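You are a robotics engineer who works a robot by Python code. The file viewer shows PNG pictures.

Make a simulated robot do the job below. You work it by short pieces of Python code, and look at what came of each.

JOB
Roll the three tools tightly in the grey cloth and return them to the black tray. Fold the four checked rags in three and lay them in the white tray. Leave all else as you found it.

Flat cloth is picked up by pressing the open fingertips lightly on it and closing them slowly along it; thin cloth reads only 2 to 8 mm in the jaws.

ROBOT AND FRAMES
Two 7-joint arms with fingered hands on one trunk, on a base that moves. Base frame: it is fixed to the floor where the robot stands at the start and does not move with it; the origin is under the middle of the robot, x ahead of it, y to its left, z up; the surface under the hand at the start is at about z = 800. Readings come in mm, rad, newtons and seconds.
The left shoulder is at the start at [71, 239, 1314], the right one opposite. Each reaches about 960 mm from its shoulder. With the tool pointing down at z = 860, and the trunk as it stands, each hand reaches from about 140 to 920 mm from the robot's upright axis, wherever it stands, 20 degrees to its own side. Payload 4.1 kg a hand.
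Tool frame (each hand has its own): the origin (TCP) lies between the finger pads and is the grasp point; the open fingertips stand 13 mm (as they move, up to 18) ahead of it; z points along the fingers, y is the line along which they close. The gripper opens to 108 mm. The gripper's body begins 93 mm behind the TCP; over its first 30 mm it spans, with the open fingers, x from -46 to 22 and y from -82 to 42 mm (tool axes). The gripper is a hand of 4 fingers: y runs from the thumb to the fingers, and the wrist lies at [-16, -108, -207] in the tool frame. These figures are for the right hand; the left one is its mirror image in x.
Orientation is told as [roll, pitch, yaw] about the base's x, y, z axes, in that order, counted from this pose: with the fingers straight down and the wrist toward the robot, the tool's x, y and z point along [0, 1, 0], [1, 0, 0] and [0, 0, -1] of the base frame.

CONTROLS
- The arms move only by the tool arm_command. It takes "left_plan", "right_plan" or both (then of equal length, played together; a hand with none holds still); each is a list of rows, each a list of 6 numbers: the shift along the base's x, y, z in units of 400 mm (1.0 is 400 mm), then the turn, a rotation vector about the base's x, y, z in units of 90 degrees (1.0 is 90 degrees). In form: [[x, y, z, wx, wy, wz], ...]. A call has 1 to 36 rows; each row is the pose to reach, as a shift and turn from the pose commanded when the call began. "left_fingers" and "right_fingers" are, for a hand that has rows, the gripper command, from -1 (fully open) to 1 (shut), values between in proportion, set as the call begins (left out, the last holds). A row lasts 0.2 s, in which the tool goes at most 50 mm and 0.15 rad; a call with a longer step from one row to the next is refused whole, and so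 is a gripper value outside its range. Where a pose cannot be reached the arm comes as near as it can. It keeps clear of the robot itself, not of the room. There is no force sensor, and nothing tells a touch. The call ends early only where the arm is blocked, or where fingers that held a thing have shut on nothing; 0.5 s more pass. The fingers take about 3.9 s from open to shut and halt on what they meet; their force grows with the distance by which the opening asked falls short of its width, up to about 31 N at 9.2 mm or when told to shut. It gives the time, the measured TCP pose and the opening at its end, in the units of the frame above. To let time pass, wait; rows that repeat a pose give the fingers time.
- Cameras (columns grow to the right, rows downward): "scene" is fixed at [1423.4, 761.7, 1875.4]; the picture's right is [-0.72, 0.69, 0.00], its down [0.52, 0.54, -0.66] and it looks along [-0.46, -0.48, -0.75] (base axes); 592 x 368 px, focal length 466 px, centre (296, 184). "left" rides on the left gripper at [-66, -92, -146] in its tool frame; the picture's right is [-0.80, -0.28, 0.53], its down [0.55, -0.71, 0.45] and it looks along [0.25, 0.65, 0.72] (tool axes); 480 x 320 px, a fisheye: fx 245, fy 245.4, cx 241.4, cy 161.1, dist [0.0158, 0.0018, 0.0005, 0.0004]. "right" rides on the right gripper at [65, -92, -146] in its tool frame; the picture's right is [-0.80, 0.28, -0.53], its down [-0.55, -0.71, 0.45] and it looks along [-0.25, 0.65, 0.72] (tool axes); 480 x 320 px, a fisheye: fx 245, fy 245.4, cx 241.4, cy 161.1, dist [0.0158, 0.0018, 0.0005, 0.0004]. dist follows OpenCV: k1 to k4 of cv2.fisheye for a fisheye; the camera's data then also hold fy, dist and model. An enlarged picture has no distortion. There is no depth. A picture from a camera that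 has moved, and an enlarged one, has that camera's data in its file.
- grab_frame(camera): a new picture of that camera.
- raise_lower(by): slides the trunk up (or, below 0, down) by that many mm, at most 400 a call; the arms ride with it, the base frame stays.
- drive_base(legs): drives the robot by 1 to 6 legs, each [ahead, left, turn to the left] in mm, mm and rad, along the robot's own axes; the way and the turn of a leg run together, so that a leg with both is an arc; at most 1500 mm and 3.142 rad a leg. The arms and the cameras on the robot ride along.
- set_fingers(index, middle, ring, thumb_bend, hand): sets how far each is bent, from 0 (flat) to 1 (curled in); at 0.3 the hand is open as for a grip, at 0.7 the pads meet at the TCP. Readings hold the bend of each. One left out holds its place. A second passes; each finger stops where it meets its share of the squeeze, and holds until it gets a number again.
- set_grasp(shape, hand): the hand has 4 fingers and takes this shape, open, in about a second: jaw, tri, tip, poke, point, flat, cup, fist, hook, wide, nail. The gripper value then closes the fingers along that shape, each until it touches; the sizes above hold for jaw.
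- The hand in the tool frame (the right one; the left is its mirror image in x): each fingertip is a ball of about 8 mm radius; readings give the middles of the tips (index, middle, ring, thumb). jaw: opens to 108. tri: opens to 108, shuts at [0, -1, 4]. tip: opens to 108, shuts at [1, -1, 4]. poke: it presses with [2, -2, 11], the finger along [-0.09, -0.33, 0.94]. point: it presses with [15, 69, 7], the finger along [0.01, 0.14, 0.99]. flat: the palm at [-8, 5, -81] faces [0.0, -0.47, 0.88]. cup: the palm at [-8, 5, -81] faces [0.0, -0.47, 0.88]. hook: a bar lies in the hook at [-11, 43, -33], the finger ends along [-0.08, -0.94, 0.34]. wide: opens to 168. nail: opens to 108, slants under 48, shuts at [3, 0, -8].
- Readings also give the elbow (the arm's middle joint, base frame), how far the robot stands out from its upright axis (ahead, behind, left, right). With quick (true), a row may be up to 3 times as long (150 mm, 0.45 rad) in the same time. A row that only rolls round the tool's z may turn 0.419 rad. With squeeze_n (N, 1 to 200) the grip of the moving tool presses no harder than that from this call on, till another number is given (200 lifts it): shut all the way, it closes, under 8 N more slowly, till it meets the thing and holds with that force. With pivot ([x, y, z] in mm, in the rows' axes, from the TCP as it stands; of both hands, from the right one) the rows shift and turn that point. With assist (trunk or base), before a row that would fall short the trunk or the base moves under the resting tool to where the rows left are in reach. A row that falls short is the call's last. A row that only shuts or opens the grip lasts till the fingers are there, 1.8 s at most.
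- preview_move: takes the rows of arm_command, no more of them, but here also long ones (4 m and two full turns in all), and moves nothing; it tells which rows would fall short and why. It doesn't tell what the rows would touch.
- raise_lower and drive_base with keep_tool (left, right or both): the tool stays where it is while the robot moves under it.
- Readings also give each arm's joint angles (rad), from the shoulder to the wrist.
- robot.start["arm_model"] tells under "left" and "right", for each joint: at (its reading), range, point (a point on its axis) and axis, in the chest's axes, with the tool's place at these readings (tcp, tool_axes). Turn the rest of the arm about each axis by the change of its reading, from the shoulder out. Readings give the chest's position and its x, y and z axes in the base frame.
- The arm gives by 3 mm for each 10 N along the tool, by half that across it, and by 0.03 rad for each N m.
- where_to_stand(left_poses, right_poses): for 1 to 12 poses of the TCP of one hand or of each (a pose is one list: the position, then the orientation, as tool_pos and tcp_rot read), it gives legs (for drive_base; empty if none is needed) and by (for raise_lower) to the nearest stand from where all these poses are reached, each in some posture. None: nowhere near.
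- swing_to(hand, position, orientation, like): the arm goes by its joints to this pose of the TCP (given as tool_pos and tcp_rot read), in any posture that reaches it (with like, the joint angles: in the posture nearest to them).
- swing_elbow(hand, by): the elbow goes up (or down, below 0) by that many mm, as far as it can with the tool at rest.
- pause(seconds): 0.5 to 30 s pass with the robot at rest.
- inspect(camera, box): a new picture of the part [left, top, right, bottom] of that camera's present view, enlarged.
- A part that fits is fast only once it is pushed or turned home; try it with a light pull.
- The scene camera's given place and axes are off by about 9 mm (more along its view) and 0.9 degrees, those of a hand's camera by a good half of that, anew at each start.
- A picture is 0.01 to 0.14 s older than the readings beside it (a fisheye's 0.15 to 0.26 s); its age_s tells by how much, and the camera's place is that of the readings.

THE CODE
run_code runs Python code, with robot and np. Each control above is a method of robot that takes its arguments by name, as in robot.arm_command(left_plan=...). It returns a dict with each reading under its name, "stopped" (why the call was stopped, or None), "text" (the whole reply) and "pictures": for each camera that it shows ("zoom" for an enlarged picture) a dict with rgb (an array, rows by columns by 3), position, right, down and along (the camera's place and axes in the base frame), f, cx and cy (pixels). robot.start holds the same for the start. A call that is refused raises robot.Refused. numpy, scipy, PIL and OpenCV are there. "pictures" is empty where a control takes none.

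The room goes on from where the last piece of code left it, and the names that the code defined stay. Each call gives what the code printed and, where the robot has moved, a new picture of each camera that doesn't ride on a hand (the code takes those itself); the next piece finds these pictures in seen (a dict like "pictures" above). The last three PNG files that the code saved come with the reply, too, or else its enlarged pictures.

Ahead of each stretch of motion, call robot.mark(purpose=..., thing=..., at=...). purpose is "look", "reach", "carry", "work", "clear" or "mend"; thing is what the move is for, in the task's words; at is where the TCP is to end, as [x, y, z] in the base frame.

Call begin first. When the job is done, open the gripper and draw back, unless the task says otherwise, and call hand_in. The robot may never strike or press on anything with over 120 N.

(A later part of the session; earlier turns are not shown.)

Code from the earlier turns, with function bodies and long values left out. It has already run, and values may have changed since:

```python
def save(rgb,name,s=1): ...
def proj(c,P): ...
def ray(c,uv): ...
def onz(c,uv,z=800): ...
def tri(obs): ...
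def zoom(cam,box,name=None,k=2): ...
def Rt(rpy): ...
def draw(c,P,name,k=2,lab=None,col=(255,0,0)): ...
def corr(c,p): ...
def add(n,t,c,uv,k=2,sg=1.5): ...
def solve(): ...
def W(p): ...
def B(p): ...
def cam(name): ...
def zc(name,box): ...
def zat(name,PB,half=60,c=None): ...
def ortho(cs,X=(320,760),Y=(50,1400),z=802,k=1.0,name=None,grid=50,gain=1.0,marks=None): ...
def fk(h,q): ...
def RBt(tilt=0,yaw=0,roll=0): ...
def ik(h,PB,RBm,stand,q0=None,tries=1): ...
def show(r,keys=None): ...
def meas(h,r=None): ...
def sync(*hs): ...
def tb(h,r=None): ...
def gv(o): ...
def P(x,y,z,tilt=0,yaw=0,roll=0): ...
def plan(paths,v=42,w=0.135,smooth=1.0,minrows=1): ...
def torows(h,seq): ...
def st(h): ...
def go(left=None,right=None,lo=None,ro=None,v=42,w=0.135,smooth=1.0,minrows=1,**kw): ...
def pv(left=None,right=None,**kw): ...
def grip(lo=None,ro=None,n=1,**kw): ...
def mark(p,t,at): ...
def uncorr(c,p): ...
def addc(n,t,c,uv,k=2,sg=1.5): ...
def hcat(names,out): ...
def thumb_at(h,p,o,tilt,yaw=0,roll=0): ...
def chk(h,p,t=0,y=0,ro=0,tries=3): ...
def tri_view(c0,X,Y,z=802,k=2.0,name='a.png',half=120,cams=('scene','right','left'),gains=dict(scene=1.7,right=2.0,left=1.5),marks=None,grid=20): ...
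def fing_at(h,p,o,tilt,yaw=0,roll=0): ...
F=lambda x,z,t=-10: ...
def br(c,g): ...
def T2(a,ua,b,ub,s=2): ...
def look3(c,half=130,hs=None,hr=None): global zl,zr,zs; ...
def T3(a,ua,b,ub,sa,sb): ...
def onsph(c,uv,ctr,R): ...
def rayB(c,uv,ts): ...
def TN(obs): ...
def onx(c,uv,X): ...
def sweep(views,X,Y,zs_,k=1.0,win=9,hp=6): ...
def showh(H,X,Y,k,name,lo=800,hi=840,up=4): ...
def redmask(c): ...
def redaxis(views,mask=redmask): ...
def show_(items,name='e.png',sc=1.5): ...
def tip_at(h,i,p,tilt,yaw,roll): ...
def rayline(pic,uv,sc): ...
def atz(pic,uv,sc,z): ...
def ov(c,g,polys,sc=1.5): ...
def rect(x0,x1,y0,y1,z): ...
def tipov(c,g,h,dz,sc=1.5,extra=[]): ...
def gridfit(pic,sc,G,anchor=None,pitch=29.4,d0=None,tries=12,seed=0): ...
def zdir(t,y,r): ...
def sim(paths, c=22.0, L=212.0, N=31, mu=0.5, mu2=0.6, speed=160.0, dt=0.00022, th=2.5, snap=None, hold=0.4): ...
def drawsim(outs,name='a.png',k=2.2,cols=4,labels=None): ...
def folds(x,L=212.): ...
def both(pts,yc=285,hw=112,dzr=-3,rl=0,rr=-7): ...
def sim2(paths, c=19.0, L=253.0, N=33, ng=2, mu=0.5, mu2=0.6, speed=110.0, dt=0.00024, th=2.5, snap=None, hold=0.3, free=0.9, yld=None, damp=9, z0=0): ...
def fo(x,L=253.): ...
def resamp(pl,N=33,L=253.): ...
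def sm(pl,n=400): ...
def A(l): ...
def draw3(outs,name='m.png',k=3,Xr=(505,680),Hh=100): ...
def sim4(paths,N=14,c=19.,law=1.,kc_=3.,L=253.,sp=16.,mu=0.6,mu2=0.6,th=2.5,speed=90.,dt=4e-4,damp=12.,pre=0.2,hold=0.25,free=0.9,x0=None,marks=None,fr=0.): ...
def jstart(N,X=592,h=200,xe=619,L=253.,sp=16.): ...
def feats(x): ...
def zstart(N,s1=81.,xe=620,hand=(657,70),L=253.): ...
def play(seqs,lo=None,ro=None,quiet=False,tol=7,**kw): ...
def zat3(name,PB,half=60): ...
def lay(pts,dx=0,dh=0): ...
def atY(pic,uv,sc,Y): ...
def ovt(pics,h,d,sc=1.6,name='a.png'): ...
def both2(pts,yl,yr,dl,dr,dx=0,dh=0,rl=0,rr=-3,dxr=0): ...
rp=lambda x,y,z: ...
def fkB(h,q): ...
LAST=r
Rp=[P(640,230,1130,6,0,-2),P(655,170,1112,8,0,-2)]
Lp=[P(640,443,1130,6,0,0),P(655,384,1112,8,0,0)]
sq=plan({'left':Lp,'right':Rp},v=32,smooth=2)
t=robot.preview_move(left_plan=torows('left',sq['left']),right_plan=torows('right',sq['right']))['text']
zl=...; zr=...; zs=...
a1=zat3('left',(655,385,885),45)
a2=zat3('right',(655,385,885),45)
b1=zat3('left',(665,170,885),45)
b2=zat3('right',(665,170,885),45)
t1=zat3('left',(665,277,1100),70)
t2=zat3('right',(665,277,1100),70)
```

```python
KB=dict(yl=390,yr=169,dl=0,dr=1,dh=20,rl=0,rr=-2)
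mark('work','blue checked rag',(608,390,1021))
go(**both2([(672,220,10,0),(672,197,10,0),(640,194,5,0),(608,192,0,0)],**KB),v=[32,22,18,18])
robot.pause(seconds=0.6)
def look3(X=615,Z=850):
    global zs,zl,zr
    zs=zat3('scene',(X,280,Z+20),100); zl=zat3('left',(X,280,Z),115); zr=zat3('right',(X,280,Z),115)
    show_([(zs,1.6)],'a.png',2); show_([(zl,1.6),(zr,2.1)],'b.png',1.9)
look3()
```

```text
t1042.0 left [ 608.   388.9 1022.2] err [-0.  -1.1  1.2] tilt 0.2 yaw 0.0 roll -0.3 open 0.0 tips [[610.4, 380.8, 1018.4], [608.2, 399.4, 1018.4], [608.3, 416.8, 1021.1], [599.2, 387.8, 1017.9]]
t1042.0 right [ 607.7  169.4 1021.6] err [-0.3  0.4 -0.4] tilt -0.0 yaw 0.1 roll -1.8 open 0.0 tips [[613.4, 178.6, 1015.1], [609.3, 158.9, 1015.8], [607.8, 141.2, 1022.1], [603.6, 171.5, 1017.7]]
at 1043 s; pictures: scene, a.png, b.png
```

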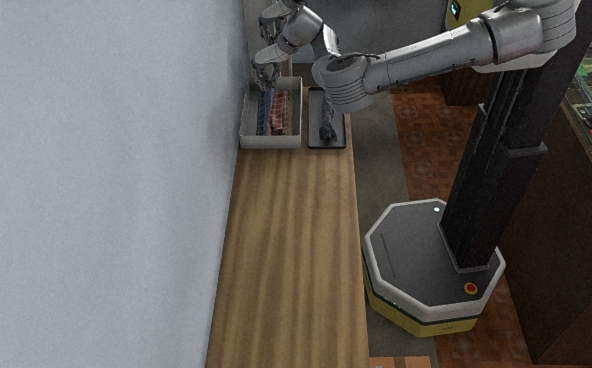

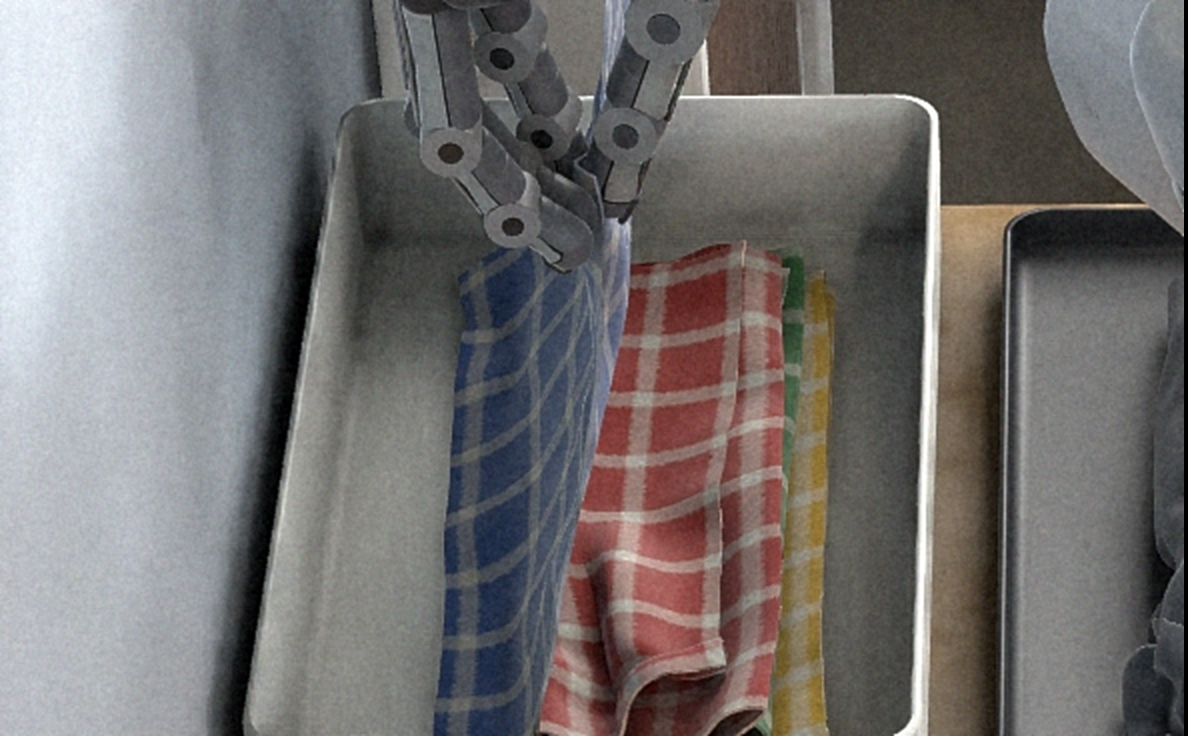

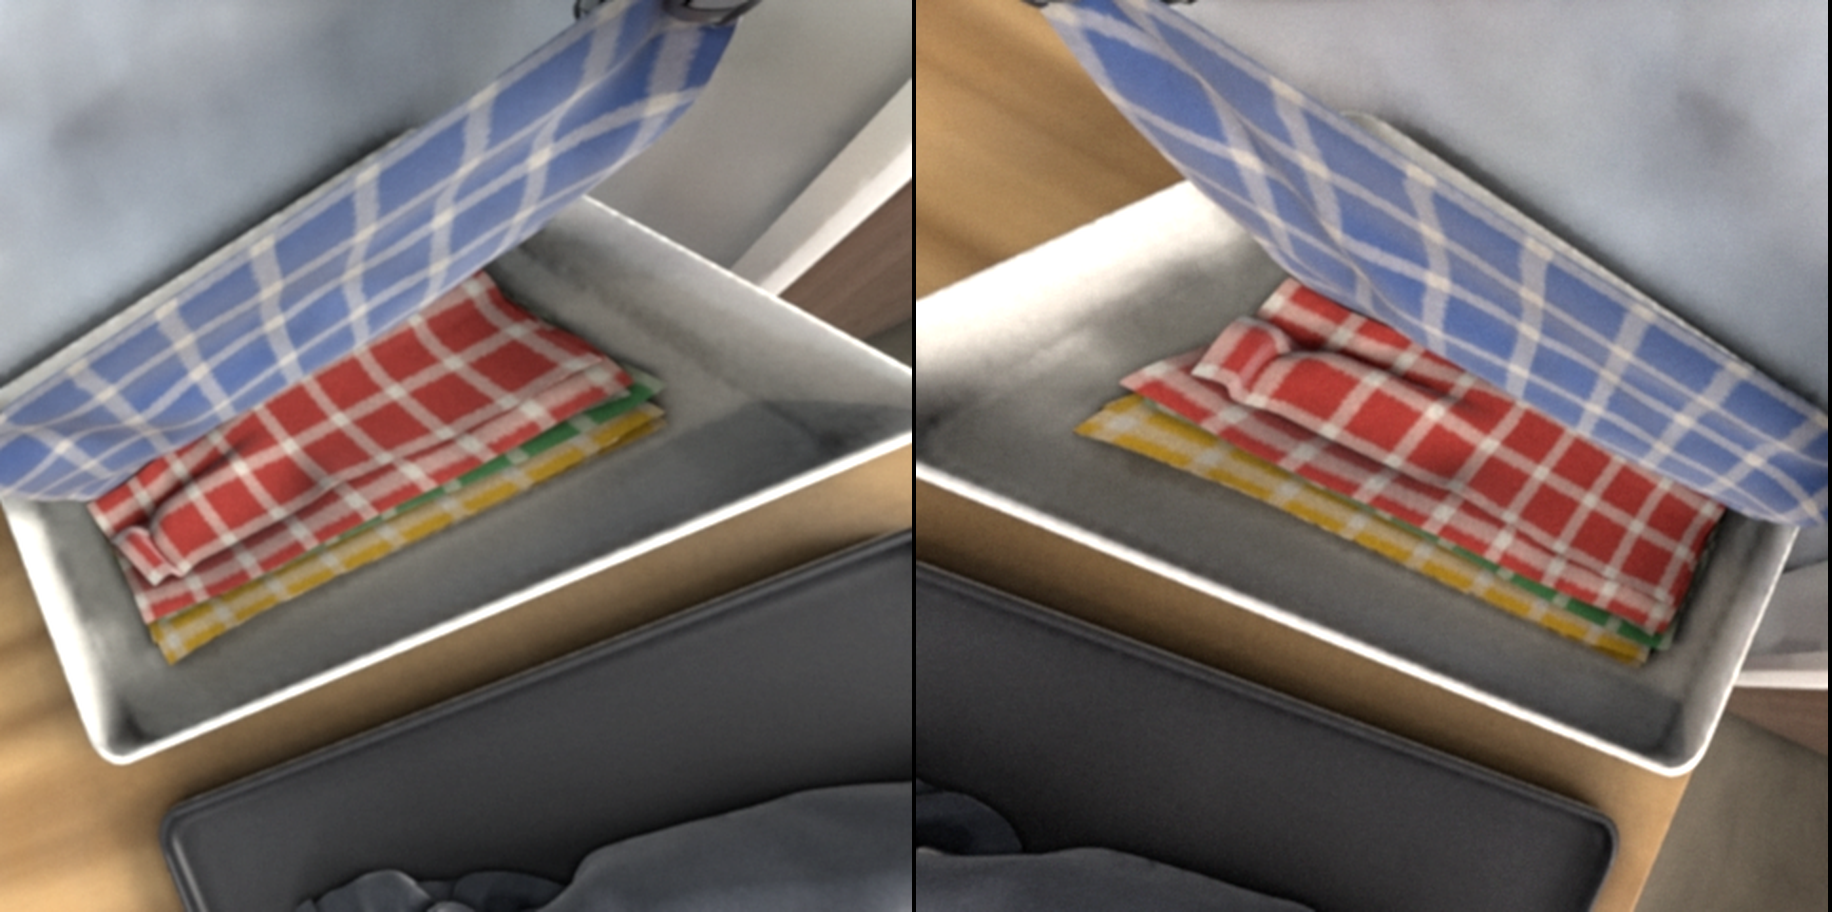

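```python
for z in (820,830,836):
    print(z,[atz(zs,u,2,z).round(0).tolist() for u in [(458,278),(450,470),(444,580),(436,730)]])
print([ (atz(zs,u,2,835)).round(0).tolist() for u in [(745,245),(720,480),(724,665),(785,270),(778,700)]])
```

```text
820 [[676.0, 168.0, 820.0], [672.0, 267.0, 820.0], [668.0, 321.0, 820.0], [665.0, 391.0, 820.0]]
830 [[674.0, 181.0, 830.0], [670.0, 279.0, 830.0], [666.0, 332.0, 830.0], [663.0, 402.0, 830.0]]
836 [[673.0, 188.0, 836.0], [669.0, 286.0, 836.0], [665.0, 339.0, 836.0], [662.0, 408.0, 836.0]]
[[580.0, 171.0, 835.0], [582.0, 290.0, 835.0], [576.0, 378.0, 835.0], [565.0, 185.0, 835.0], [559.0, 393.0, 835.0]]
at 1043 s; pictures: none, as the robot has not moved
```

```python
mark('work','blue checked rag',(570,390,975))
go(**both2([(587,192,0,0),(578,170,0,0),(570,145,0,0)],**KB),v=16)
robot.pause(seconds=0.6)
look3(605,840)
```

```text
t1044.4 left [570.4 388.9 975.1] err [ 0.4 -1.1  1.1] tilt 0.2 yaw 0.0 roll -0.3 open 0.0 tips [[572.8, 380.8, 971.3], [570.6, 399.4, 971.3], [570.6, 416.8, 974.0], [561.6, 387.8, 970.8]]
t1044.4 right [569.5 168.7 974.4] err [-0.5 -0.3 -0.6] tilt -0.1 yaw 0.1 roll -1.9 open 0.0 tips [[576.1, 179.1, 968.6], [571.1, 158.2, 968.6], [569.6, 140.5, 974.9], [565.4, 170.8, 970.5]]
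at 1045 s; pictures: scene, a.png, b.png
```

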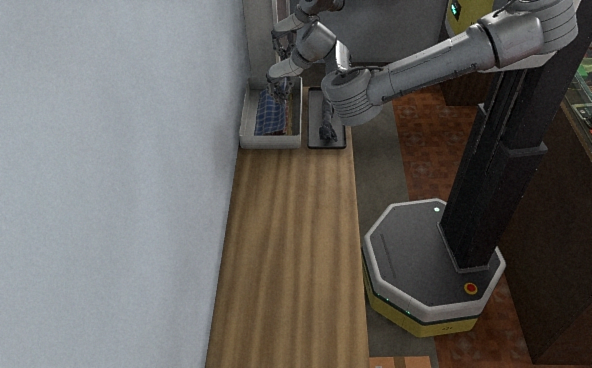

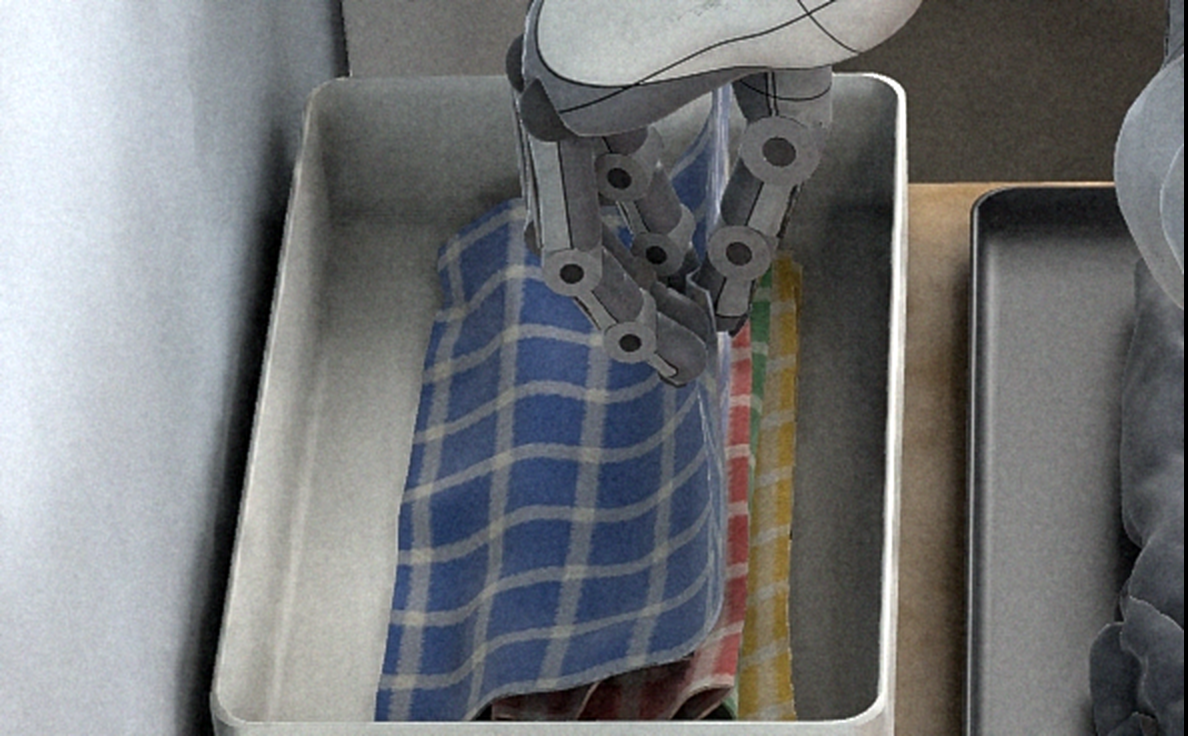

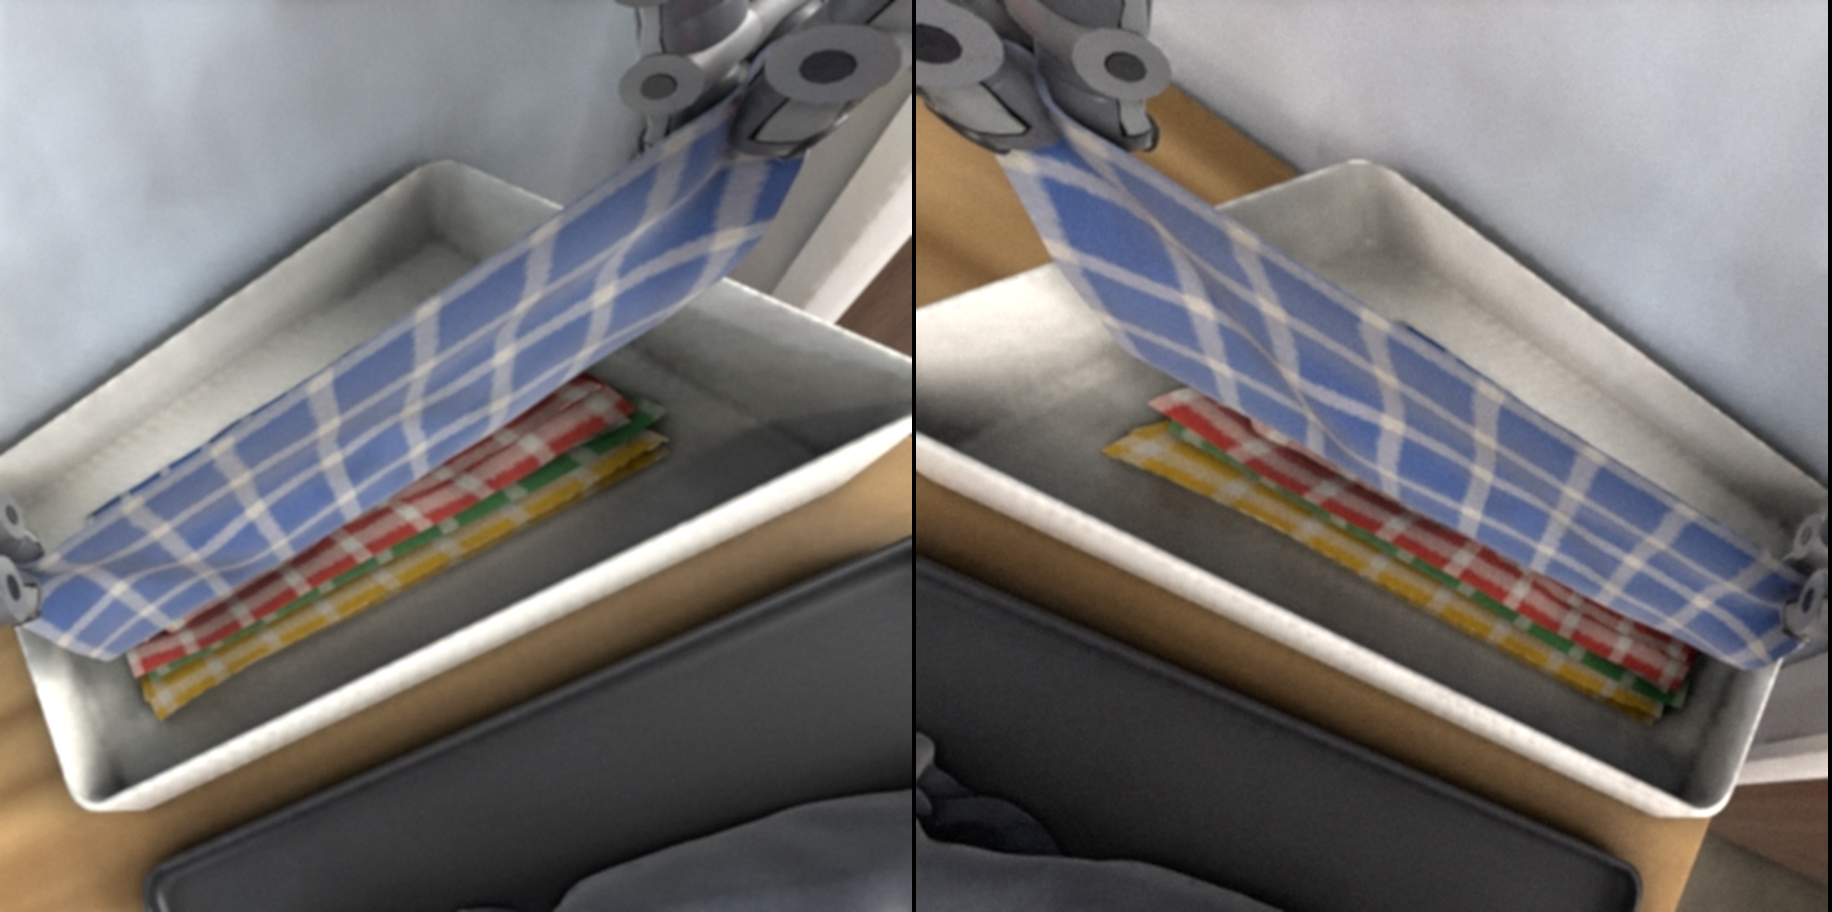

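```python
z1=zat3('scene',(610,390,890),75); z2=zat3('right',(580,375,900),70); z3=zat3('left',(580,375,900),70)
show_([(z1,1.7)],'a.png',2); show_([(z3,1.6),(z2,2.1)],'b.png',1.9)
for z in (810,820,830):
    print(z,[atz(zs,u,2,z).round(0).tolist() for u in [(437,257),(415,440),(398,558),(377,715)]])
print([atY(zs,u,2,398).tolist() for u in [(392,715),(476,700),(560,682),(640,662),(700,640)]])
```

```text
810 [[674.0, 157.0, 810.0], [674.0, 251.0, 810.0], [673.0, 309.0, 810.0], [675.0, 383.0, 810.0]]
820 [[672.0, 170.0, 820.0], [672.0, 263.0, 820.0], [671.0, 321.0, 820.0], [673.0, 394.0, 820.0]]
830 [[670.0, 183.0, 830.0], [670.0, 275.0, 830.0], [670.0, 332.0, 830.0], [671.0, 405.0, 830.0]]
[[667.0, 398.0, 825.1], [641.1, 398.0, 829.4], [613.7, 398.0, 838.3], [589.8, 398.0, 845.6], [570.7, 398.0, 854.3]]
at 1045 s; pictures: a.png, b.png
```

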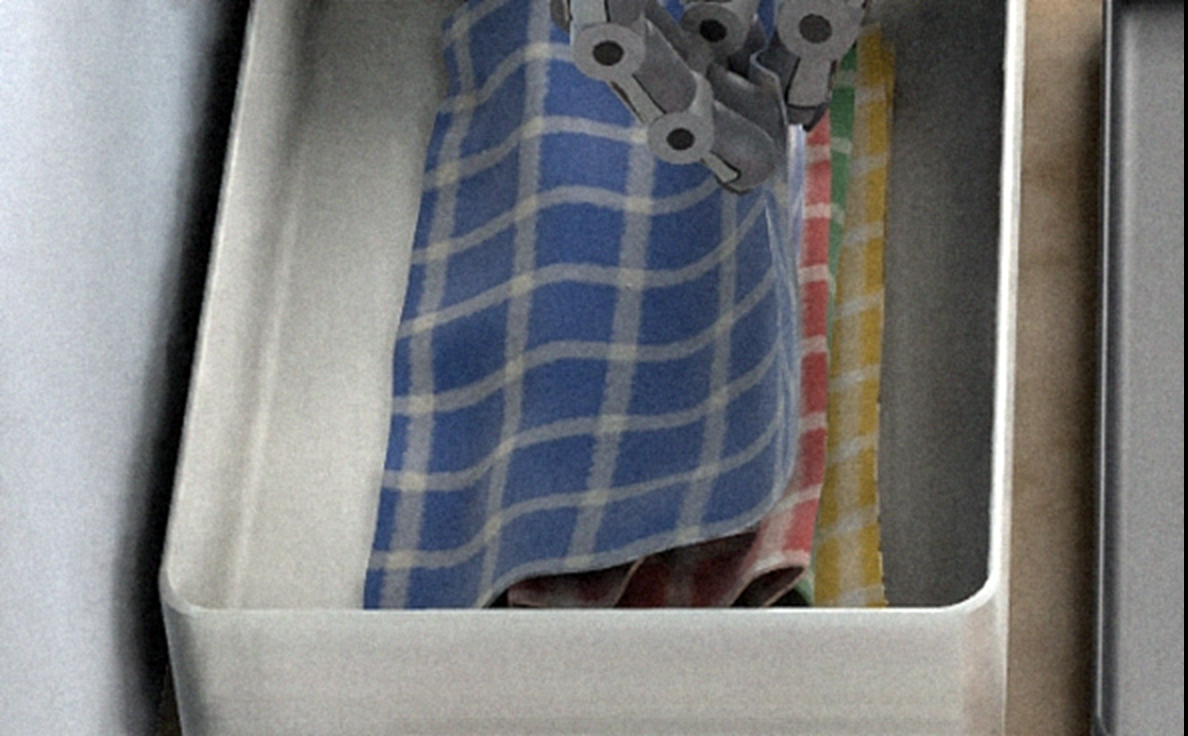

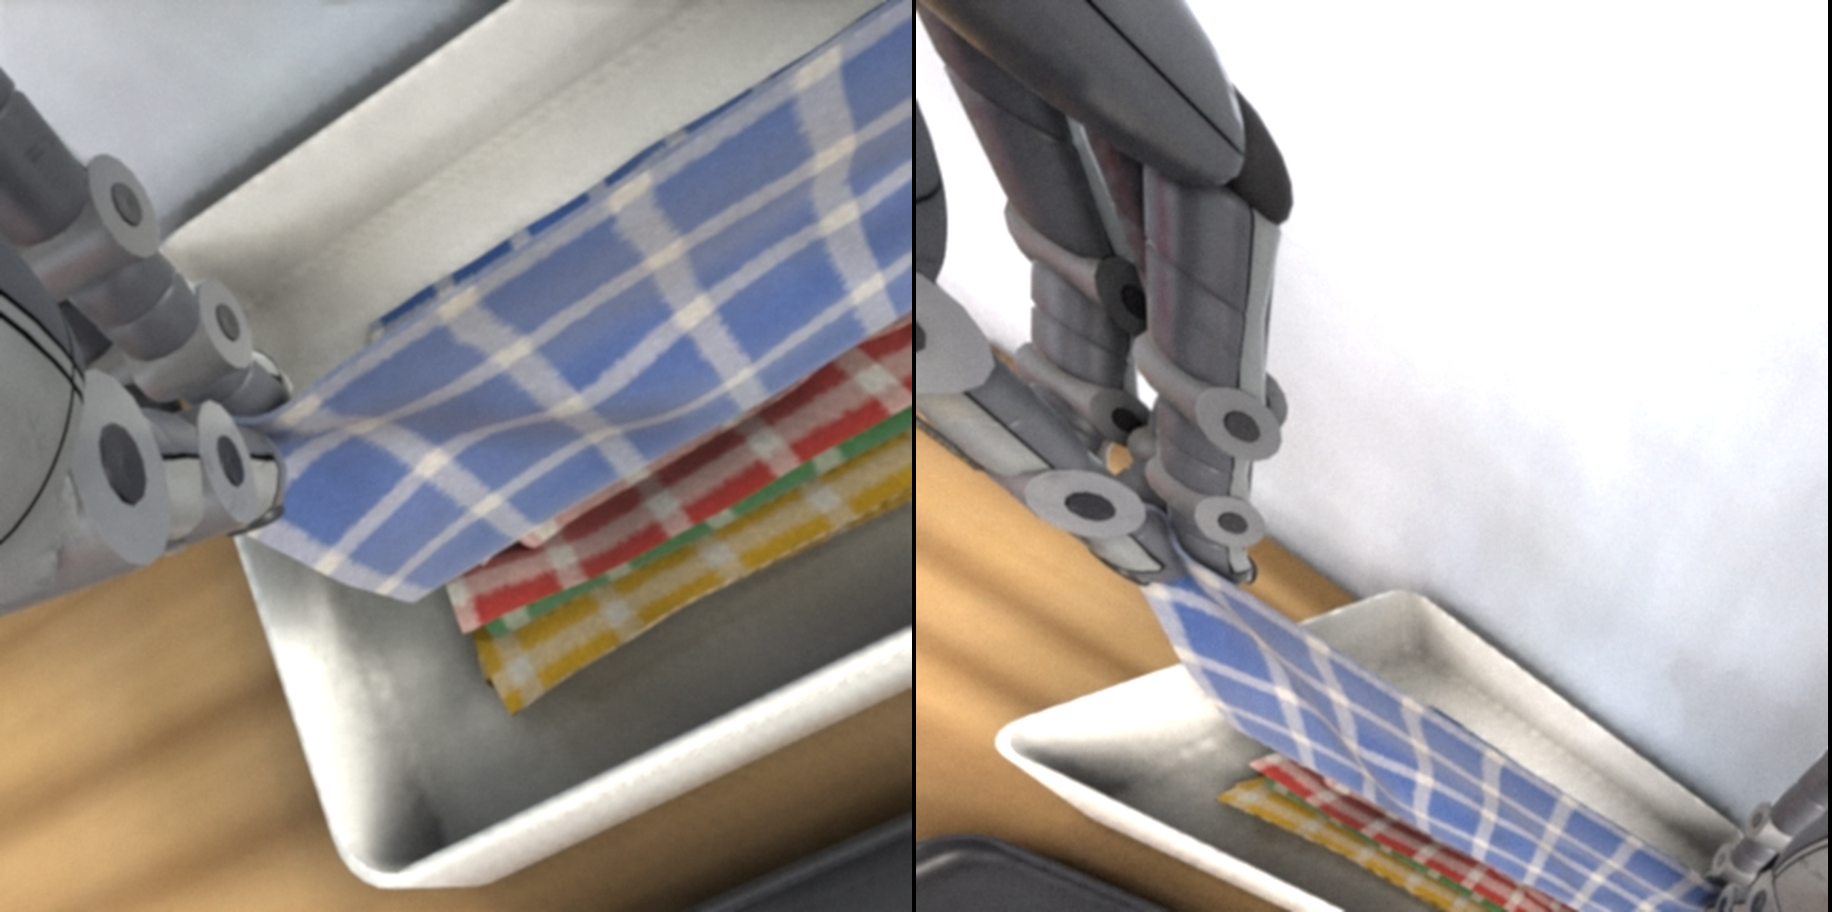

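```python
KB=dict(yl=390,yr=169,dl=2,dr=2,dh=20,rl=0,rr=-2)
mark('mend','blue checked rag',(593,390,1051))
go(**both2([(580,185,0,0),(593,220,0,0)],**KB),v=[22,14])
robot.pause(seconds=0.5)
look3(605,840)
for z in (820,830,836): pass
```

```text
t1046.8 left [ 592.9  389.  1051.7] err [-0.1 -1.   0.7] tilt 0.1 yaw 0.0 roll -0.3 open 0.0 tips [[595.3, 380.9, 1047.8], [593.1, 399.5, 1047.9], [593.2, 416.9, 1050.6], [584.1, 387.9, 1047.4]]
t1046.8 right [ 593.2  169.4 1050.4] err [ 0.2  0.4 -0.6] tilt -0.1 yaw 0.1 roll -1.8 open 0.0 tips [[599.8, 179.8, 1044.7], [594.8, 158.9, 1044.6], [593.3, 141.2, 1050.9], [589.1, 171.4, 1046.5]]
at 1047 s; pictures: scene, a.png, b.png
```

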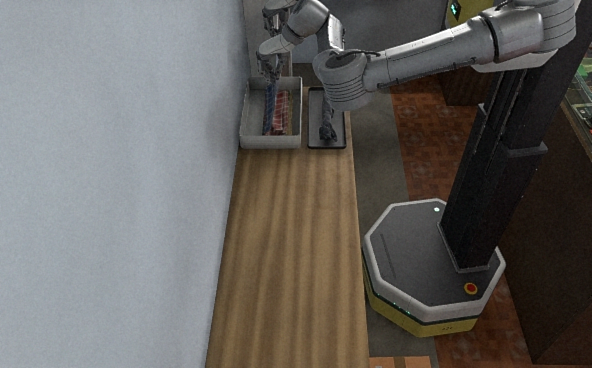

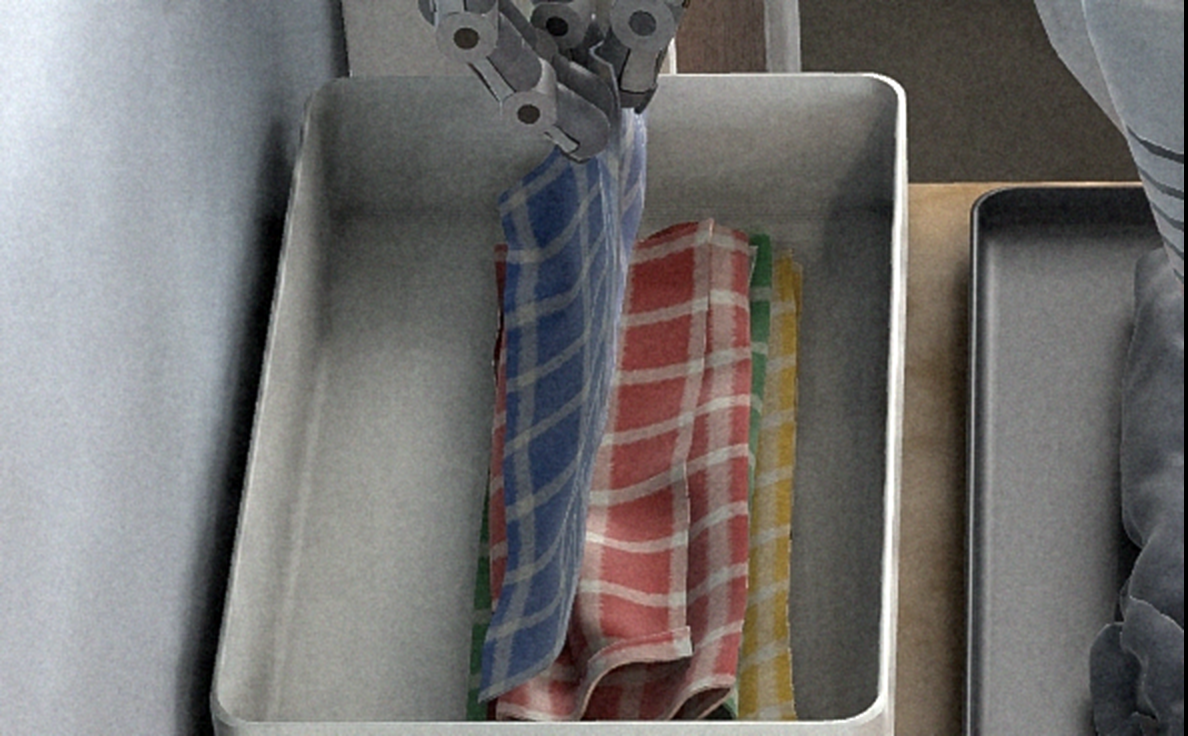

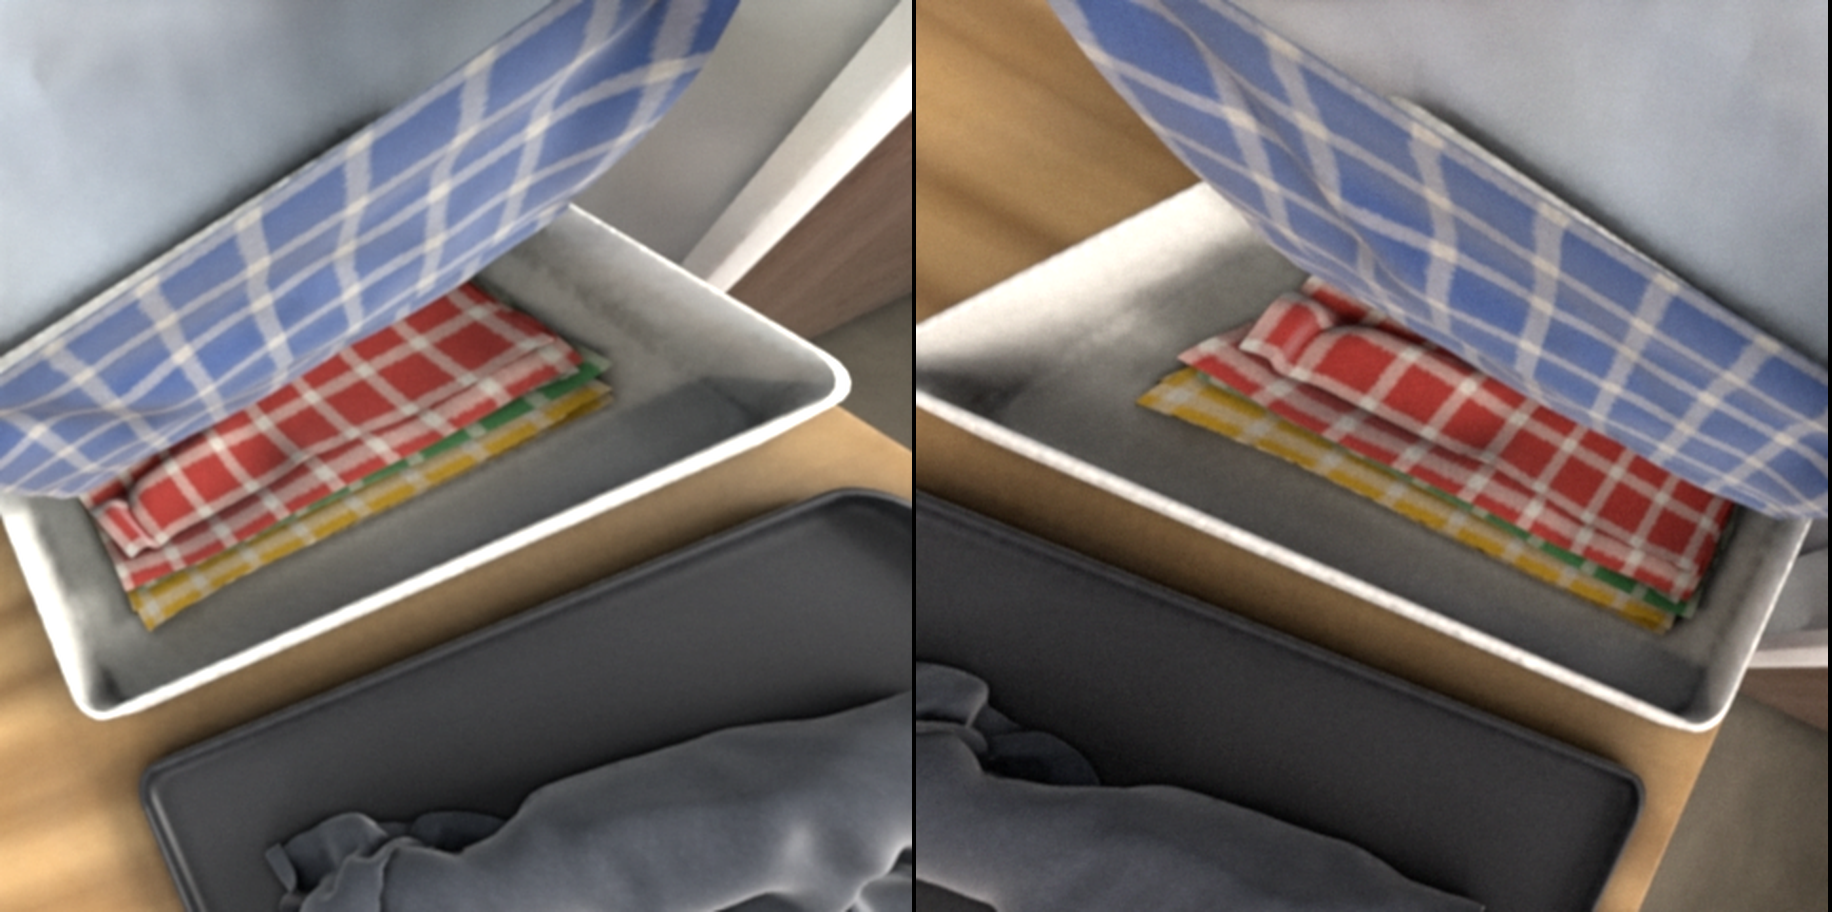

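```python
print([atz(zs,u,2,836).round(0).tolist() for u in [(499,205),(507,380),(505,560),(479,702)]])
mark('work','blue checked rag',(562,390,997))
go(**both2([(579,198,0,0),(562,166,0,0)],**KB),v=16)
robot.pause(seconds=0.5)
look3(605,840)
```

```text
[[650.0, 163.0, 836.0], [641.0, 253.0, 836.0], [636.0, 341.0, 836.0], [638.0, 405.0, 836.0]]
t1049.0 left [562.1 388.8 997.9] err [ 0.1 -1.2  0.9] tilt 0.2 yaw 0.0 roll -0.3 open 0.0 tips [[564.5, 380.7, 994.1], [562.3, 399.3, 994.1], [562.4, 416.7, 996.8], [553.3, 387.7, 993.6]]
t1049.0 right [561.7 169.  997. ] err [-0.3 -0.   0. ] tilt -0.0 yaw 0.1 roll -1.8 open 0.0 tips [[568.3, 179.4, 991.3], [563.3, 158.5, 991.2], [561.9, 140.8, 997.5], [557.6, 171.1, 993.1]]
at 1050 s; pictures: scene, a.png, b.png
```

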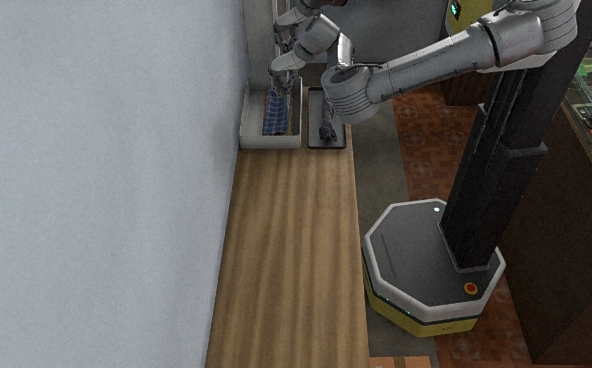

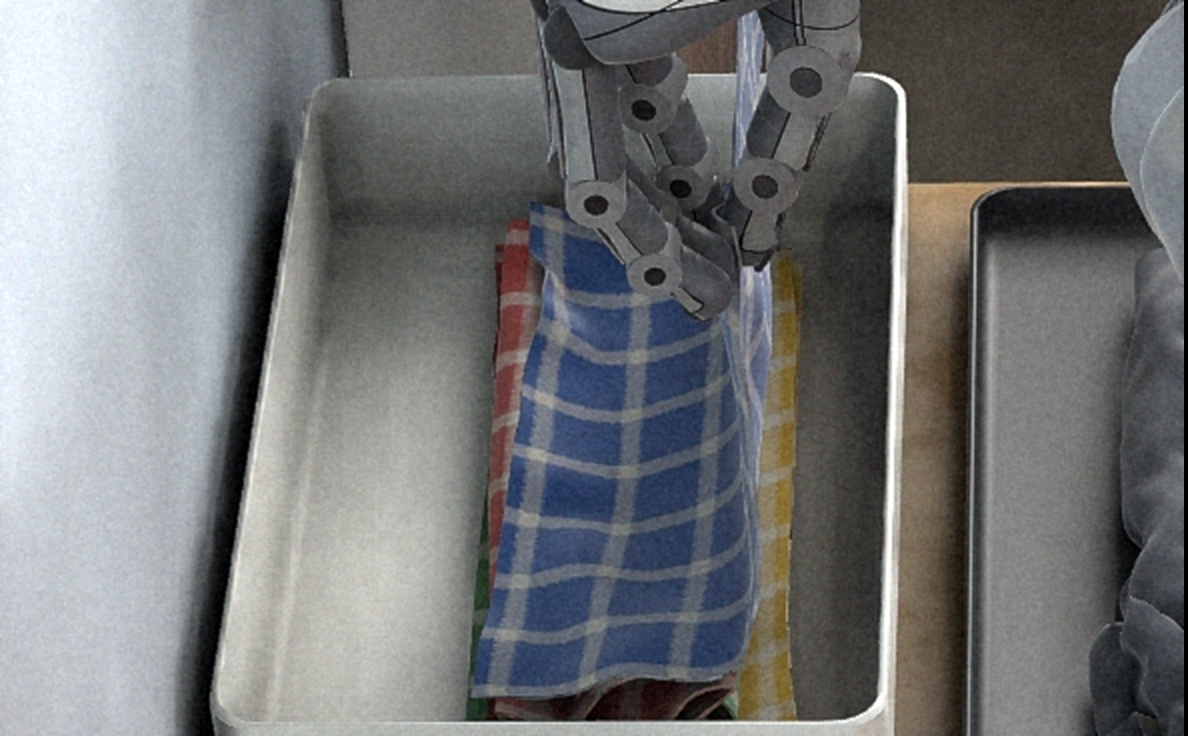

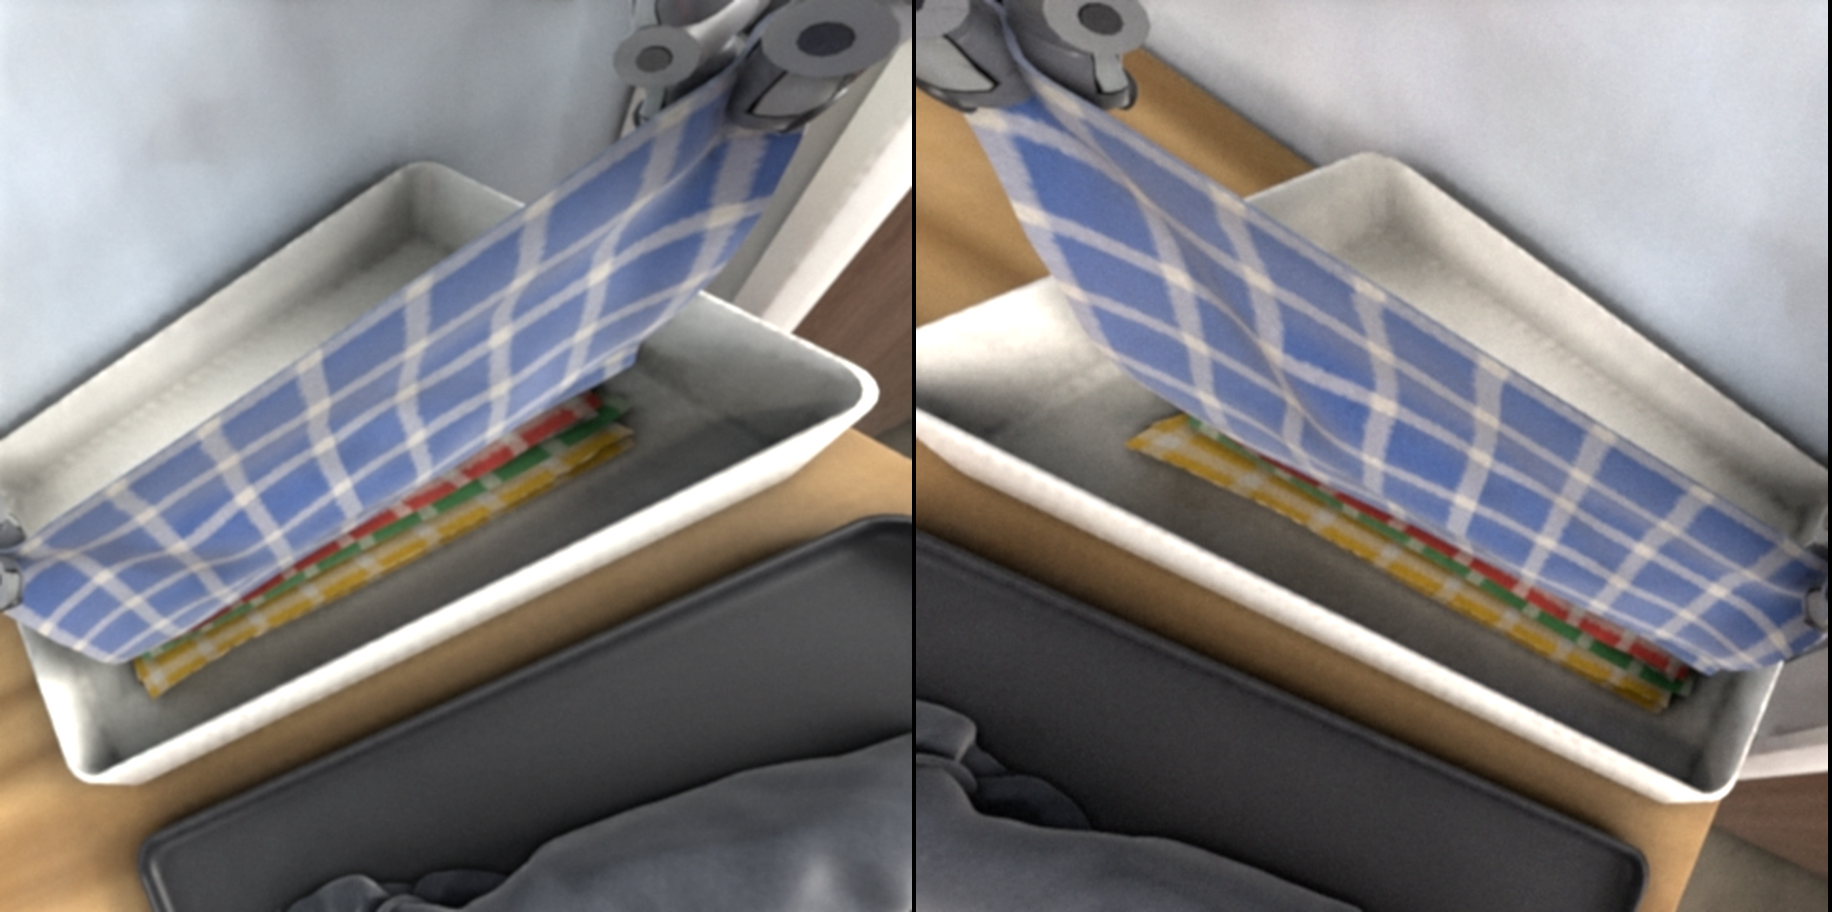

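```python
mark('work','blue checked rag',(674,390,881))
go(**both2([(594,135,3,12),(660,70,12,28),(677,50,17,30)],dx=-4,**KB),v=[18,22,14])
robot.pause(seconds=0.5)
look3(610,840)
```

```text
t1052.0 left [674.3 388.6 881.7] err [ 0.3 -1.4  1. ] tilt 17.2 yaw -0.1 roll -0.3 open 0.0 tips [[677.7, 380.5, 878.7], [675.6, 399.1, 878.2], [675.0, 416.5, 880.7], [667.2, 387.5, 875.0]]
t1052.0 right [673.1 168.8 880.1] err [-0.9 -0.2 -0.6] tilt 17.0 yaw 0.0 roll -2.0 open 0.0 tips [[680.6, 178.9, 875.5], [676.0, 159.1, 875.8], [673.0, 140.6, 880.7], [670.1, 171.0, 874.9]]
at 1053 s; pictures: scene, a.png, b.png
```

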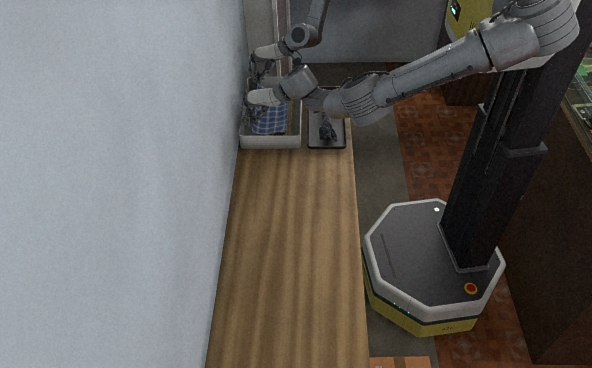

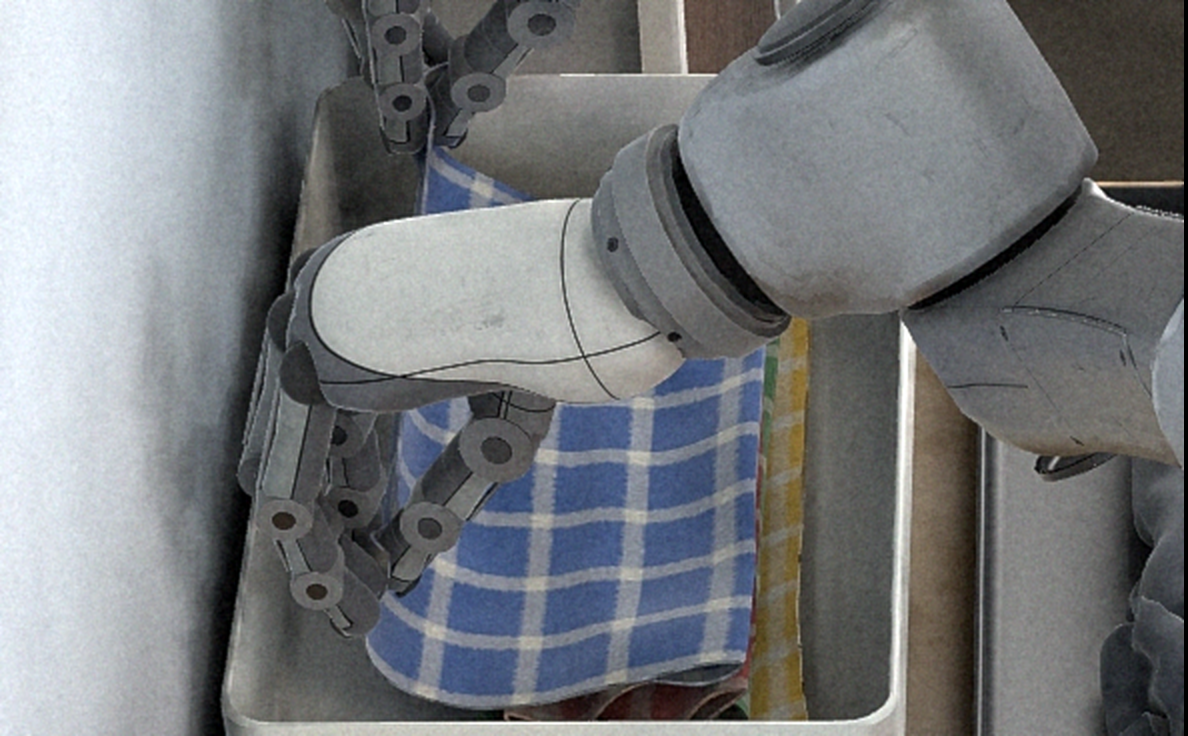

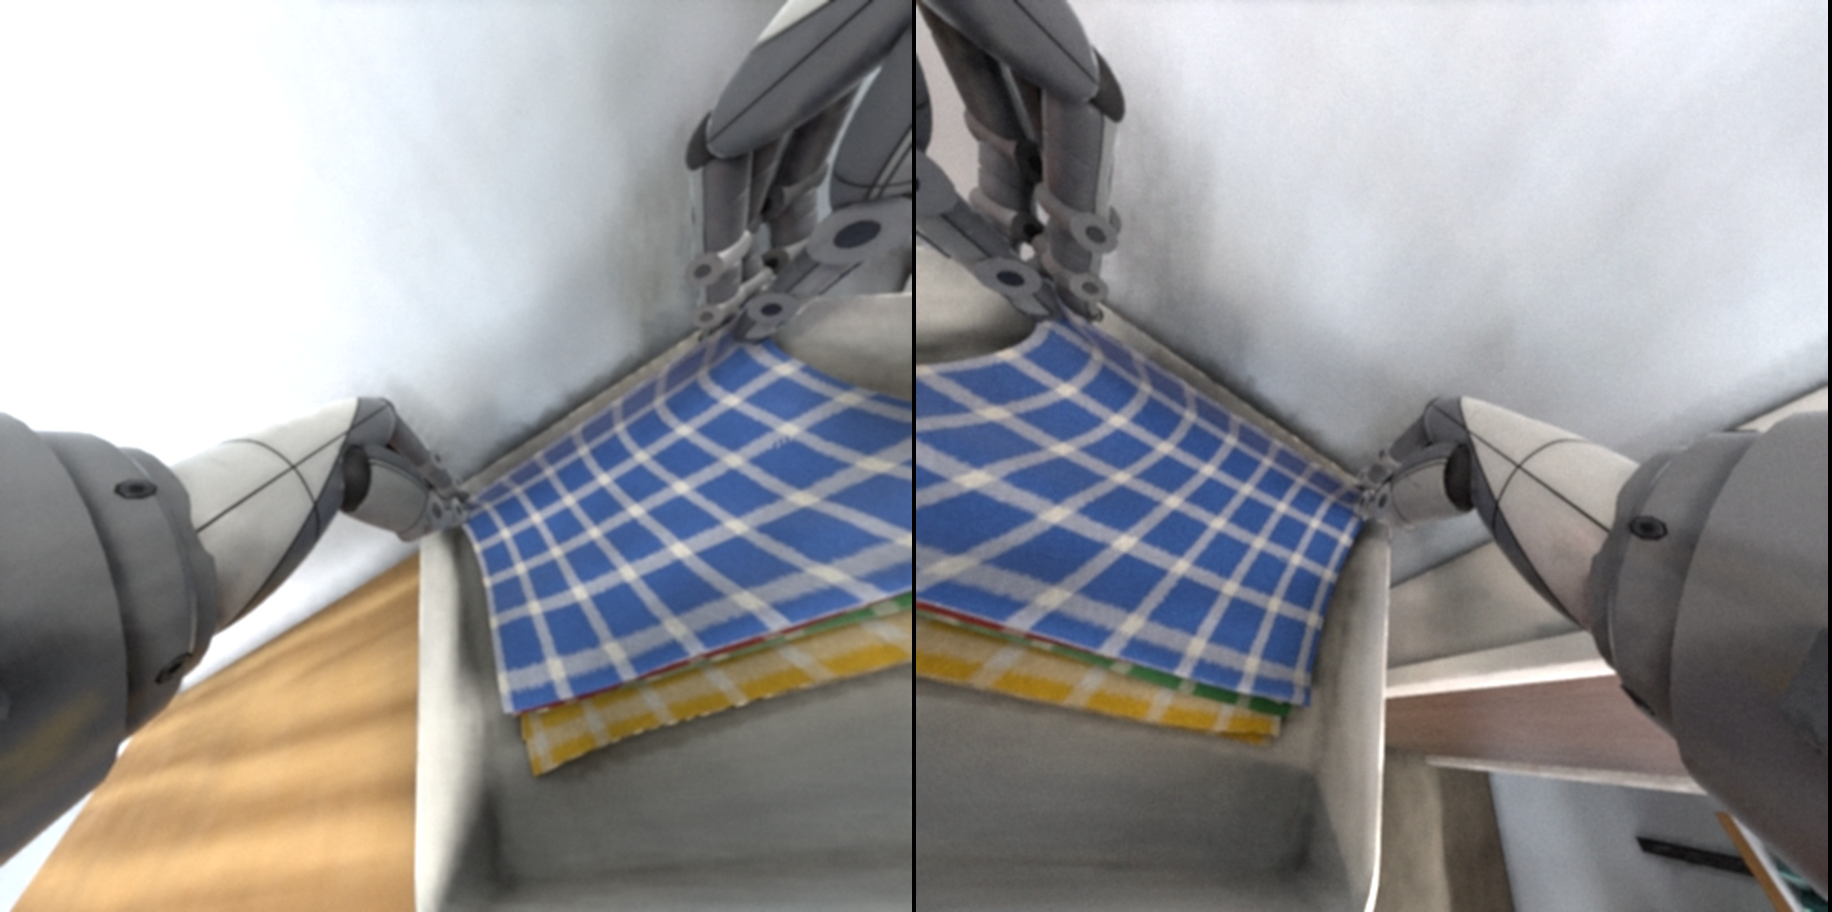

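```python
for n,a,b in [('r3',(722,603),(555,672)),('r4',(622,622),(533,607)),('r5',(528,640),(523,565)),('r6',(435,635),(515,535)),('r3c2',(726,548),(618,657)),('r4c2',(630,575),(580,592)),('r5c2',(537,583),(558,548))]:
    print(n,T3(zs,a,zl,b,2,1.9))
for n,a,b in [('r3c4',(745,600),(216,628)),('r4c4',(680,548),(255,568)),('r3c5',(828,572),(272,652)),('r4c5',(738,525),(312,588)),('r4c6',(802,497),(360,603))]:
    print(n,T3(zl,a,zr,b,1.9,1.9))
print([atz(zs,u,2,846).round().tolist() for u in [(745,660),(757,500),(766,350)]])
```

```text
r3 (array([570.4, 368.2, 842.3]), 0.3)
r4 (array([601.3, 369. , 835.2]), 0.3)
r5 (array([631.4, 367.2, 826.4]), 0.2)
r6 (array([659.6, 364.1, 824.8]), 0.9)
r3c2 (array([570. , 337.8, 837.8]), 1.1)
r4c2 (array([601.2, 339.2, 828.1]), 0.2)
r5c2 (array([631.6, 337.8, 824.2]), 1.0)
r3c4 (array([587.5, 254.6, 745. ]), 1.7)
r4c4 (array([622.9, 261. , 757.8]), 2.5)
r3c5 (array([583.6, 215.6, 759.7]), 2.6)
r4c5 (array([628.6, 214.3, 742.8]), 0.9)
r4c6 (array([633.9, 165.2, 733.7]), 0.8)
[[562.0, 399.0, 846.0], [560.0, 324.0, 846.0], [562.0, 251.0, 846.0]]
at 1053 s; pictures: none, as the robot has not moved
```

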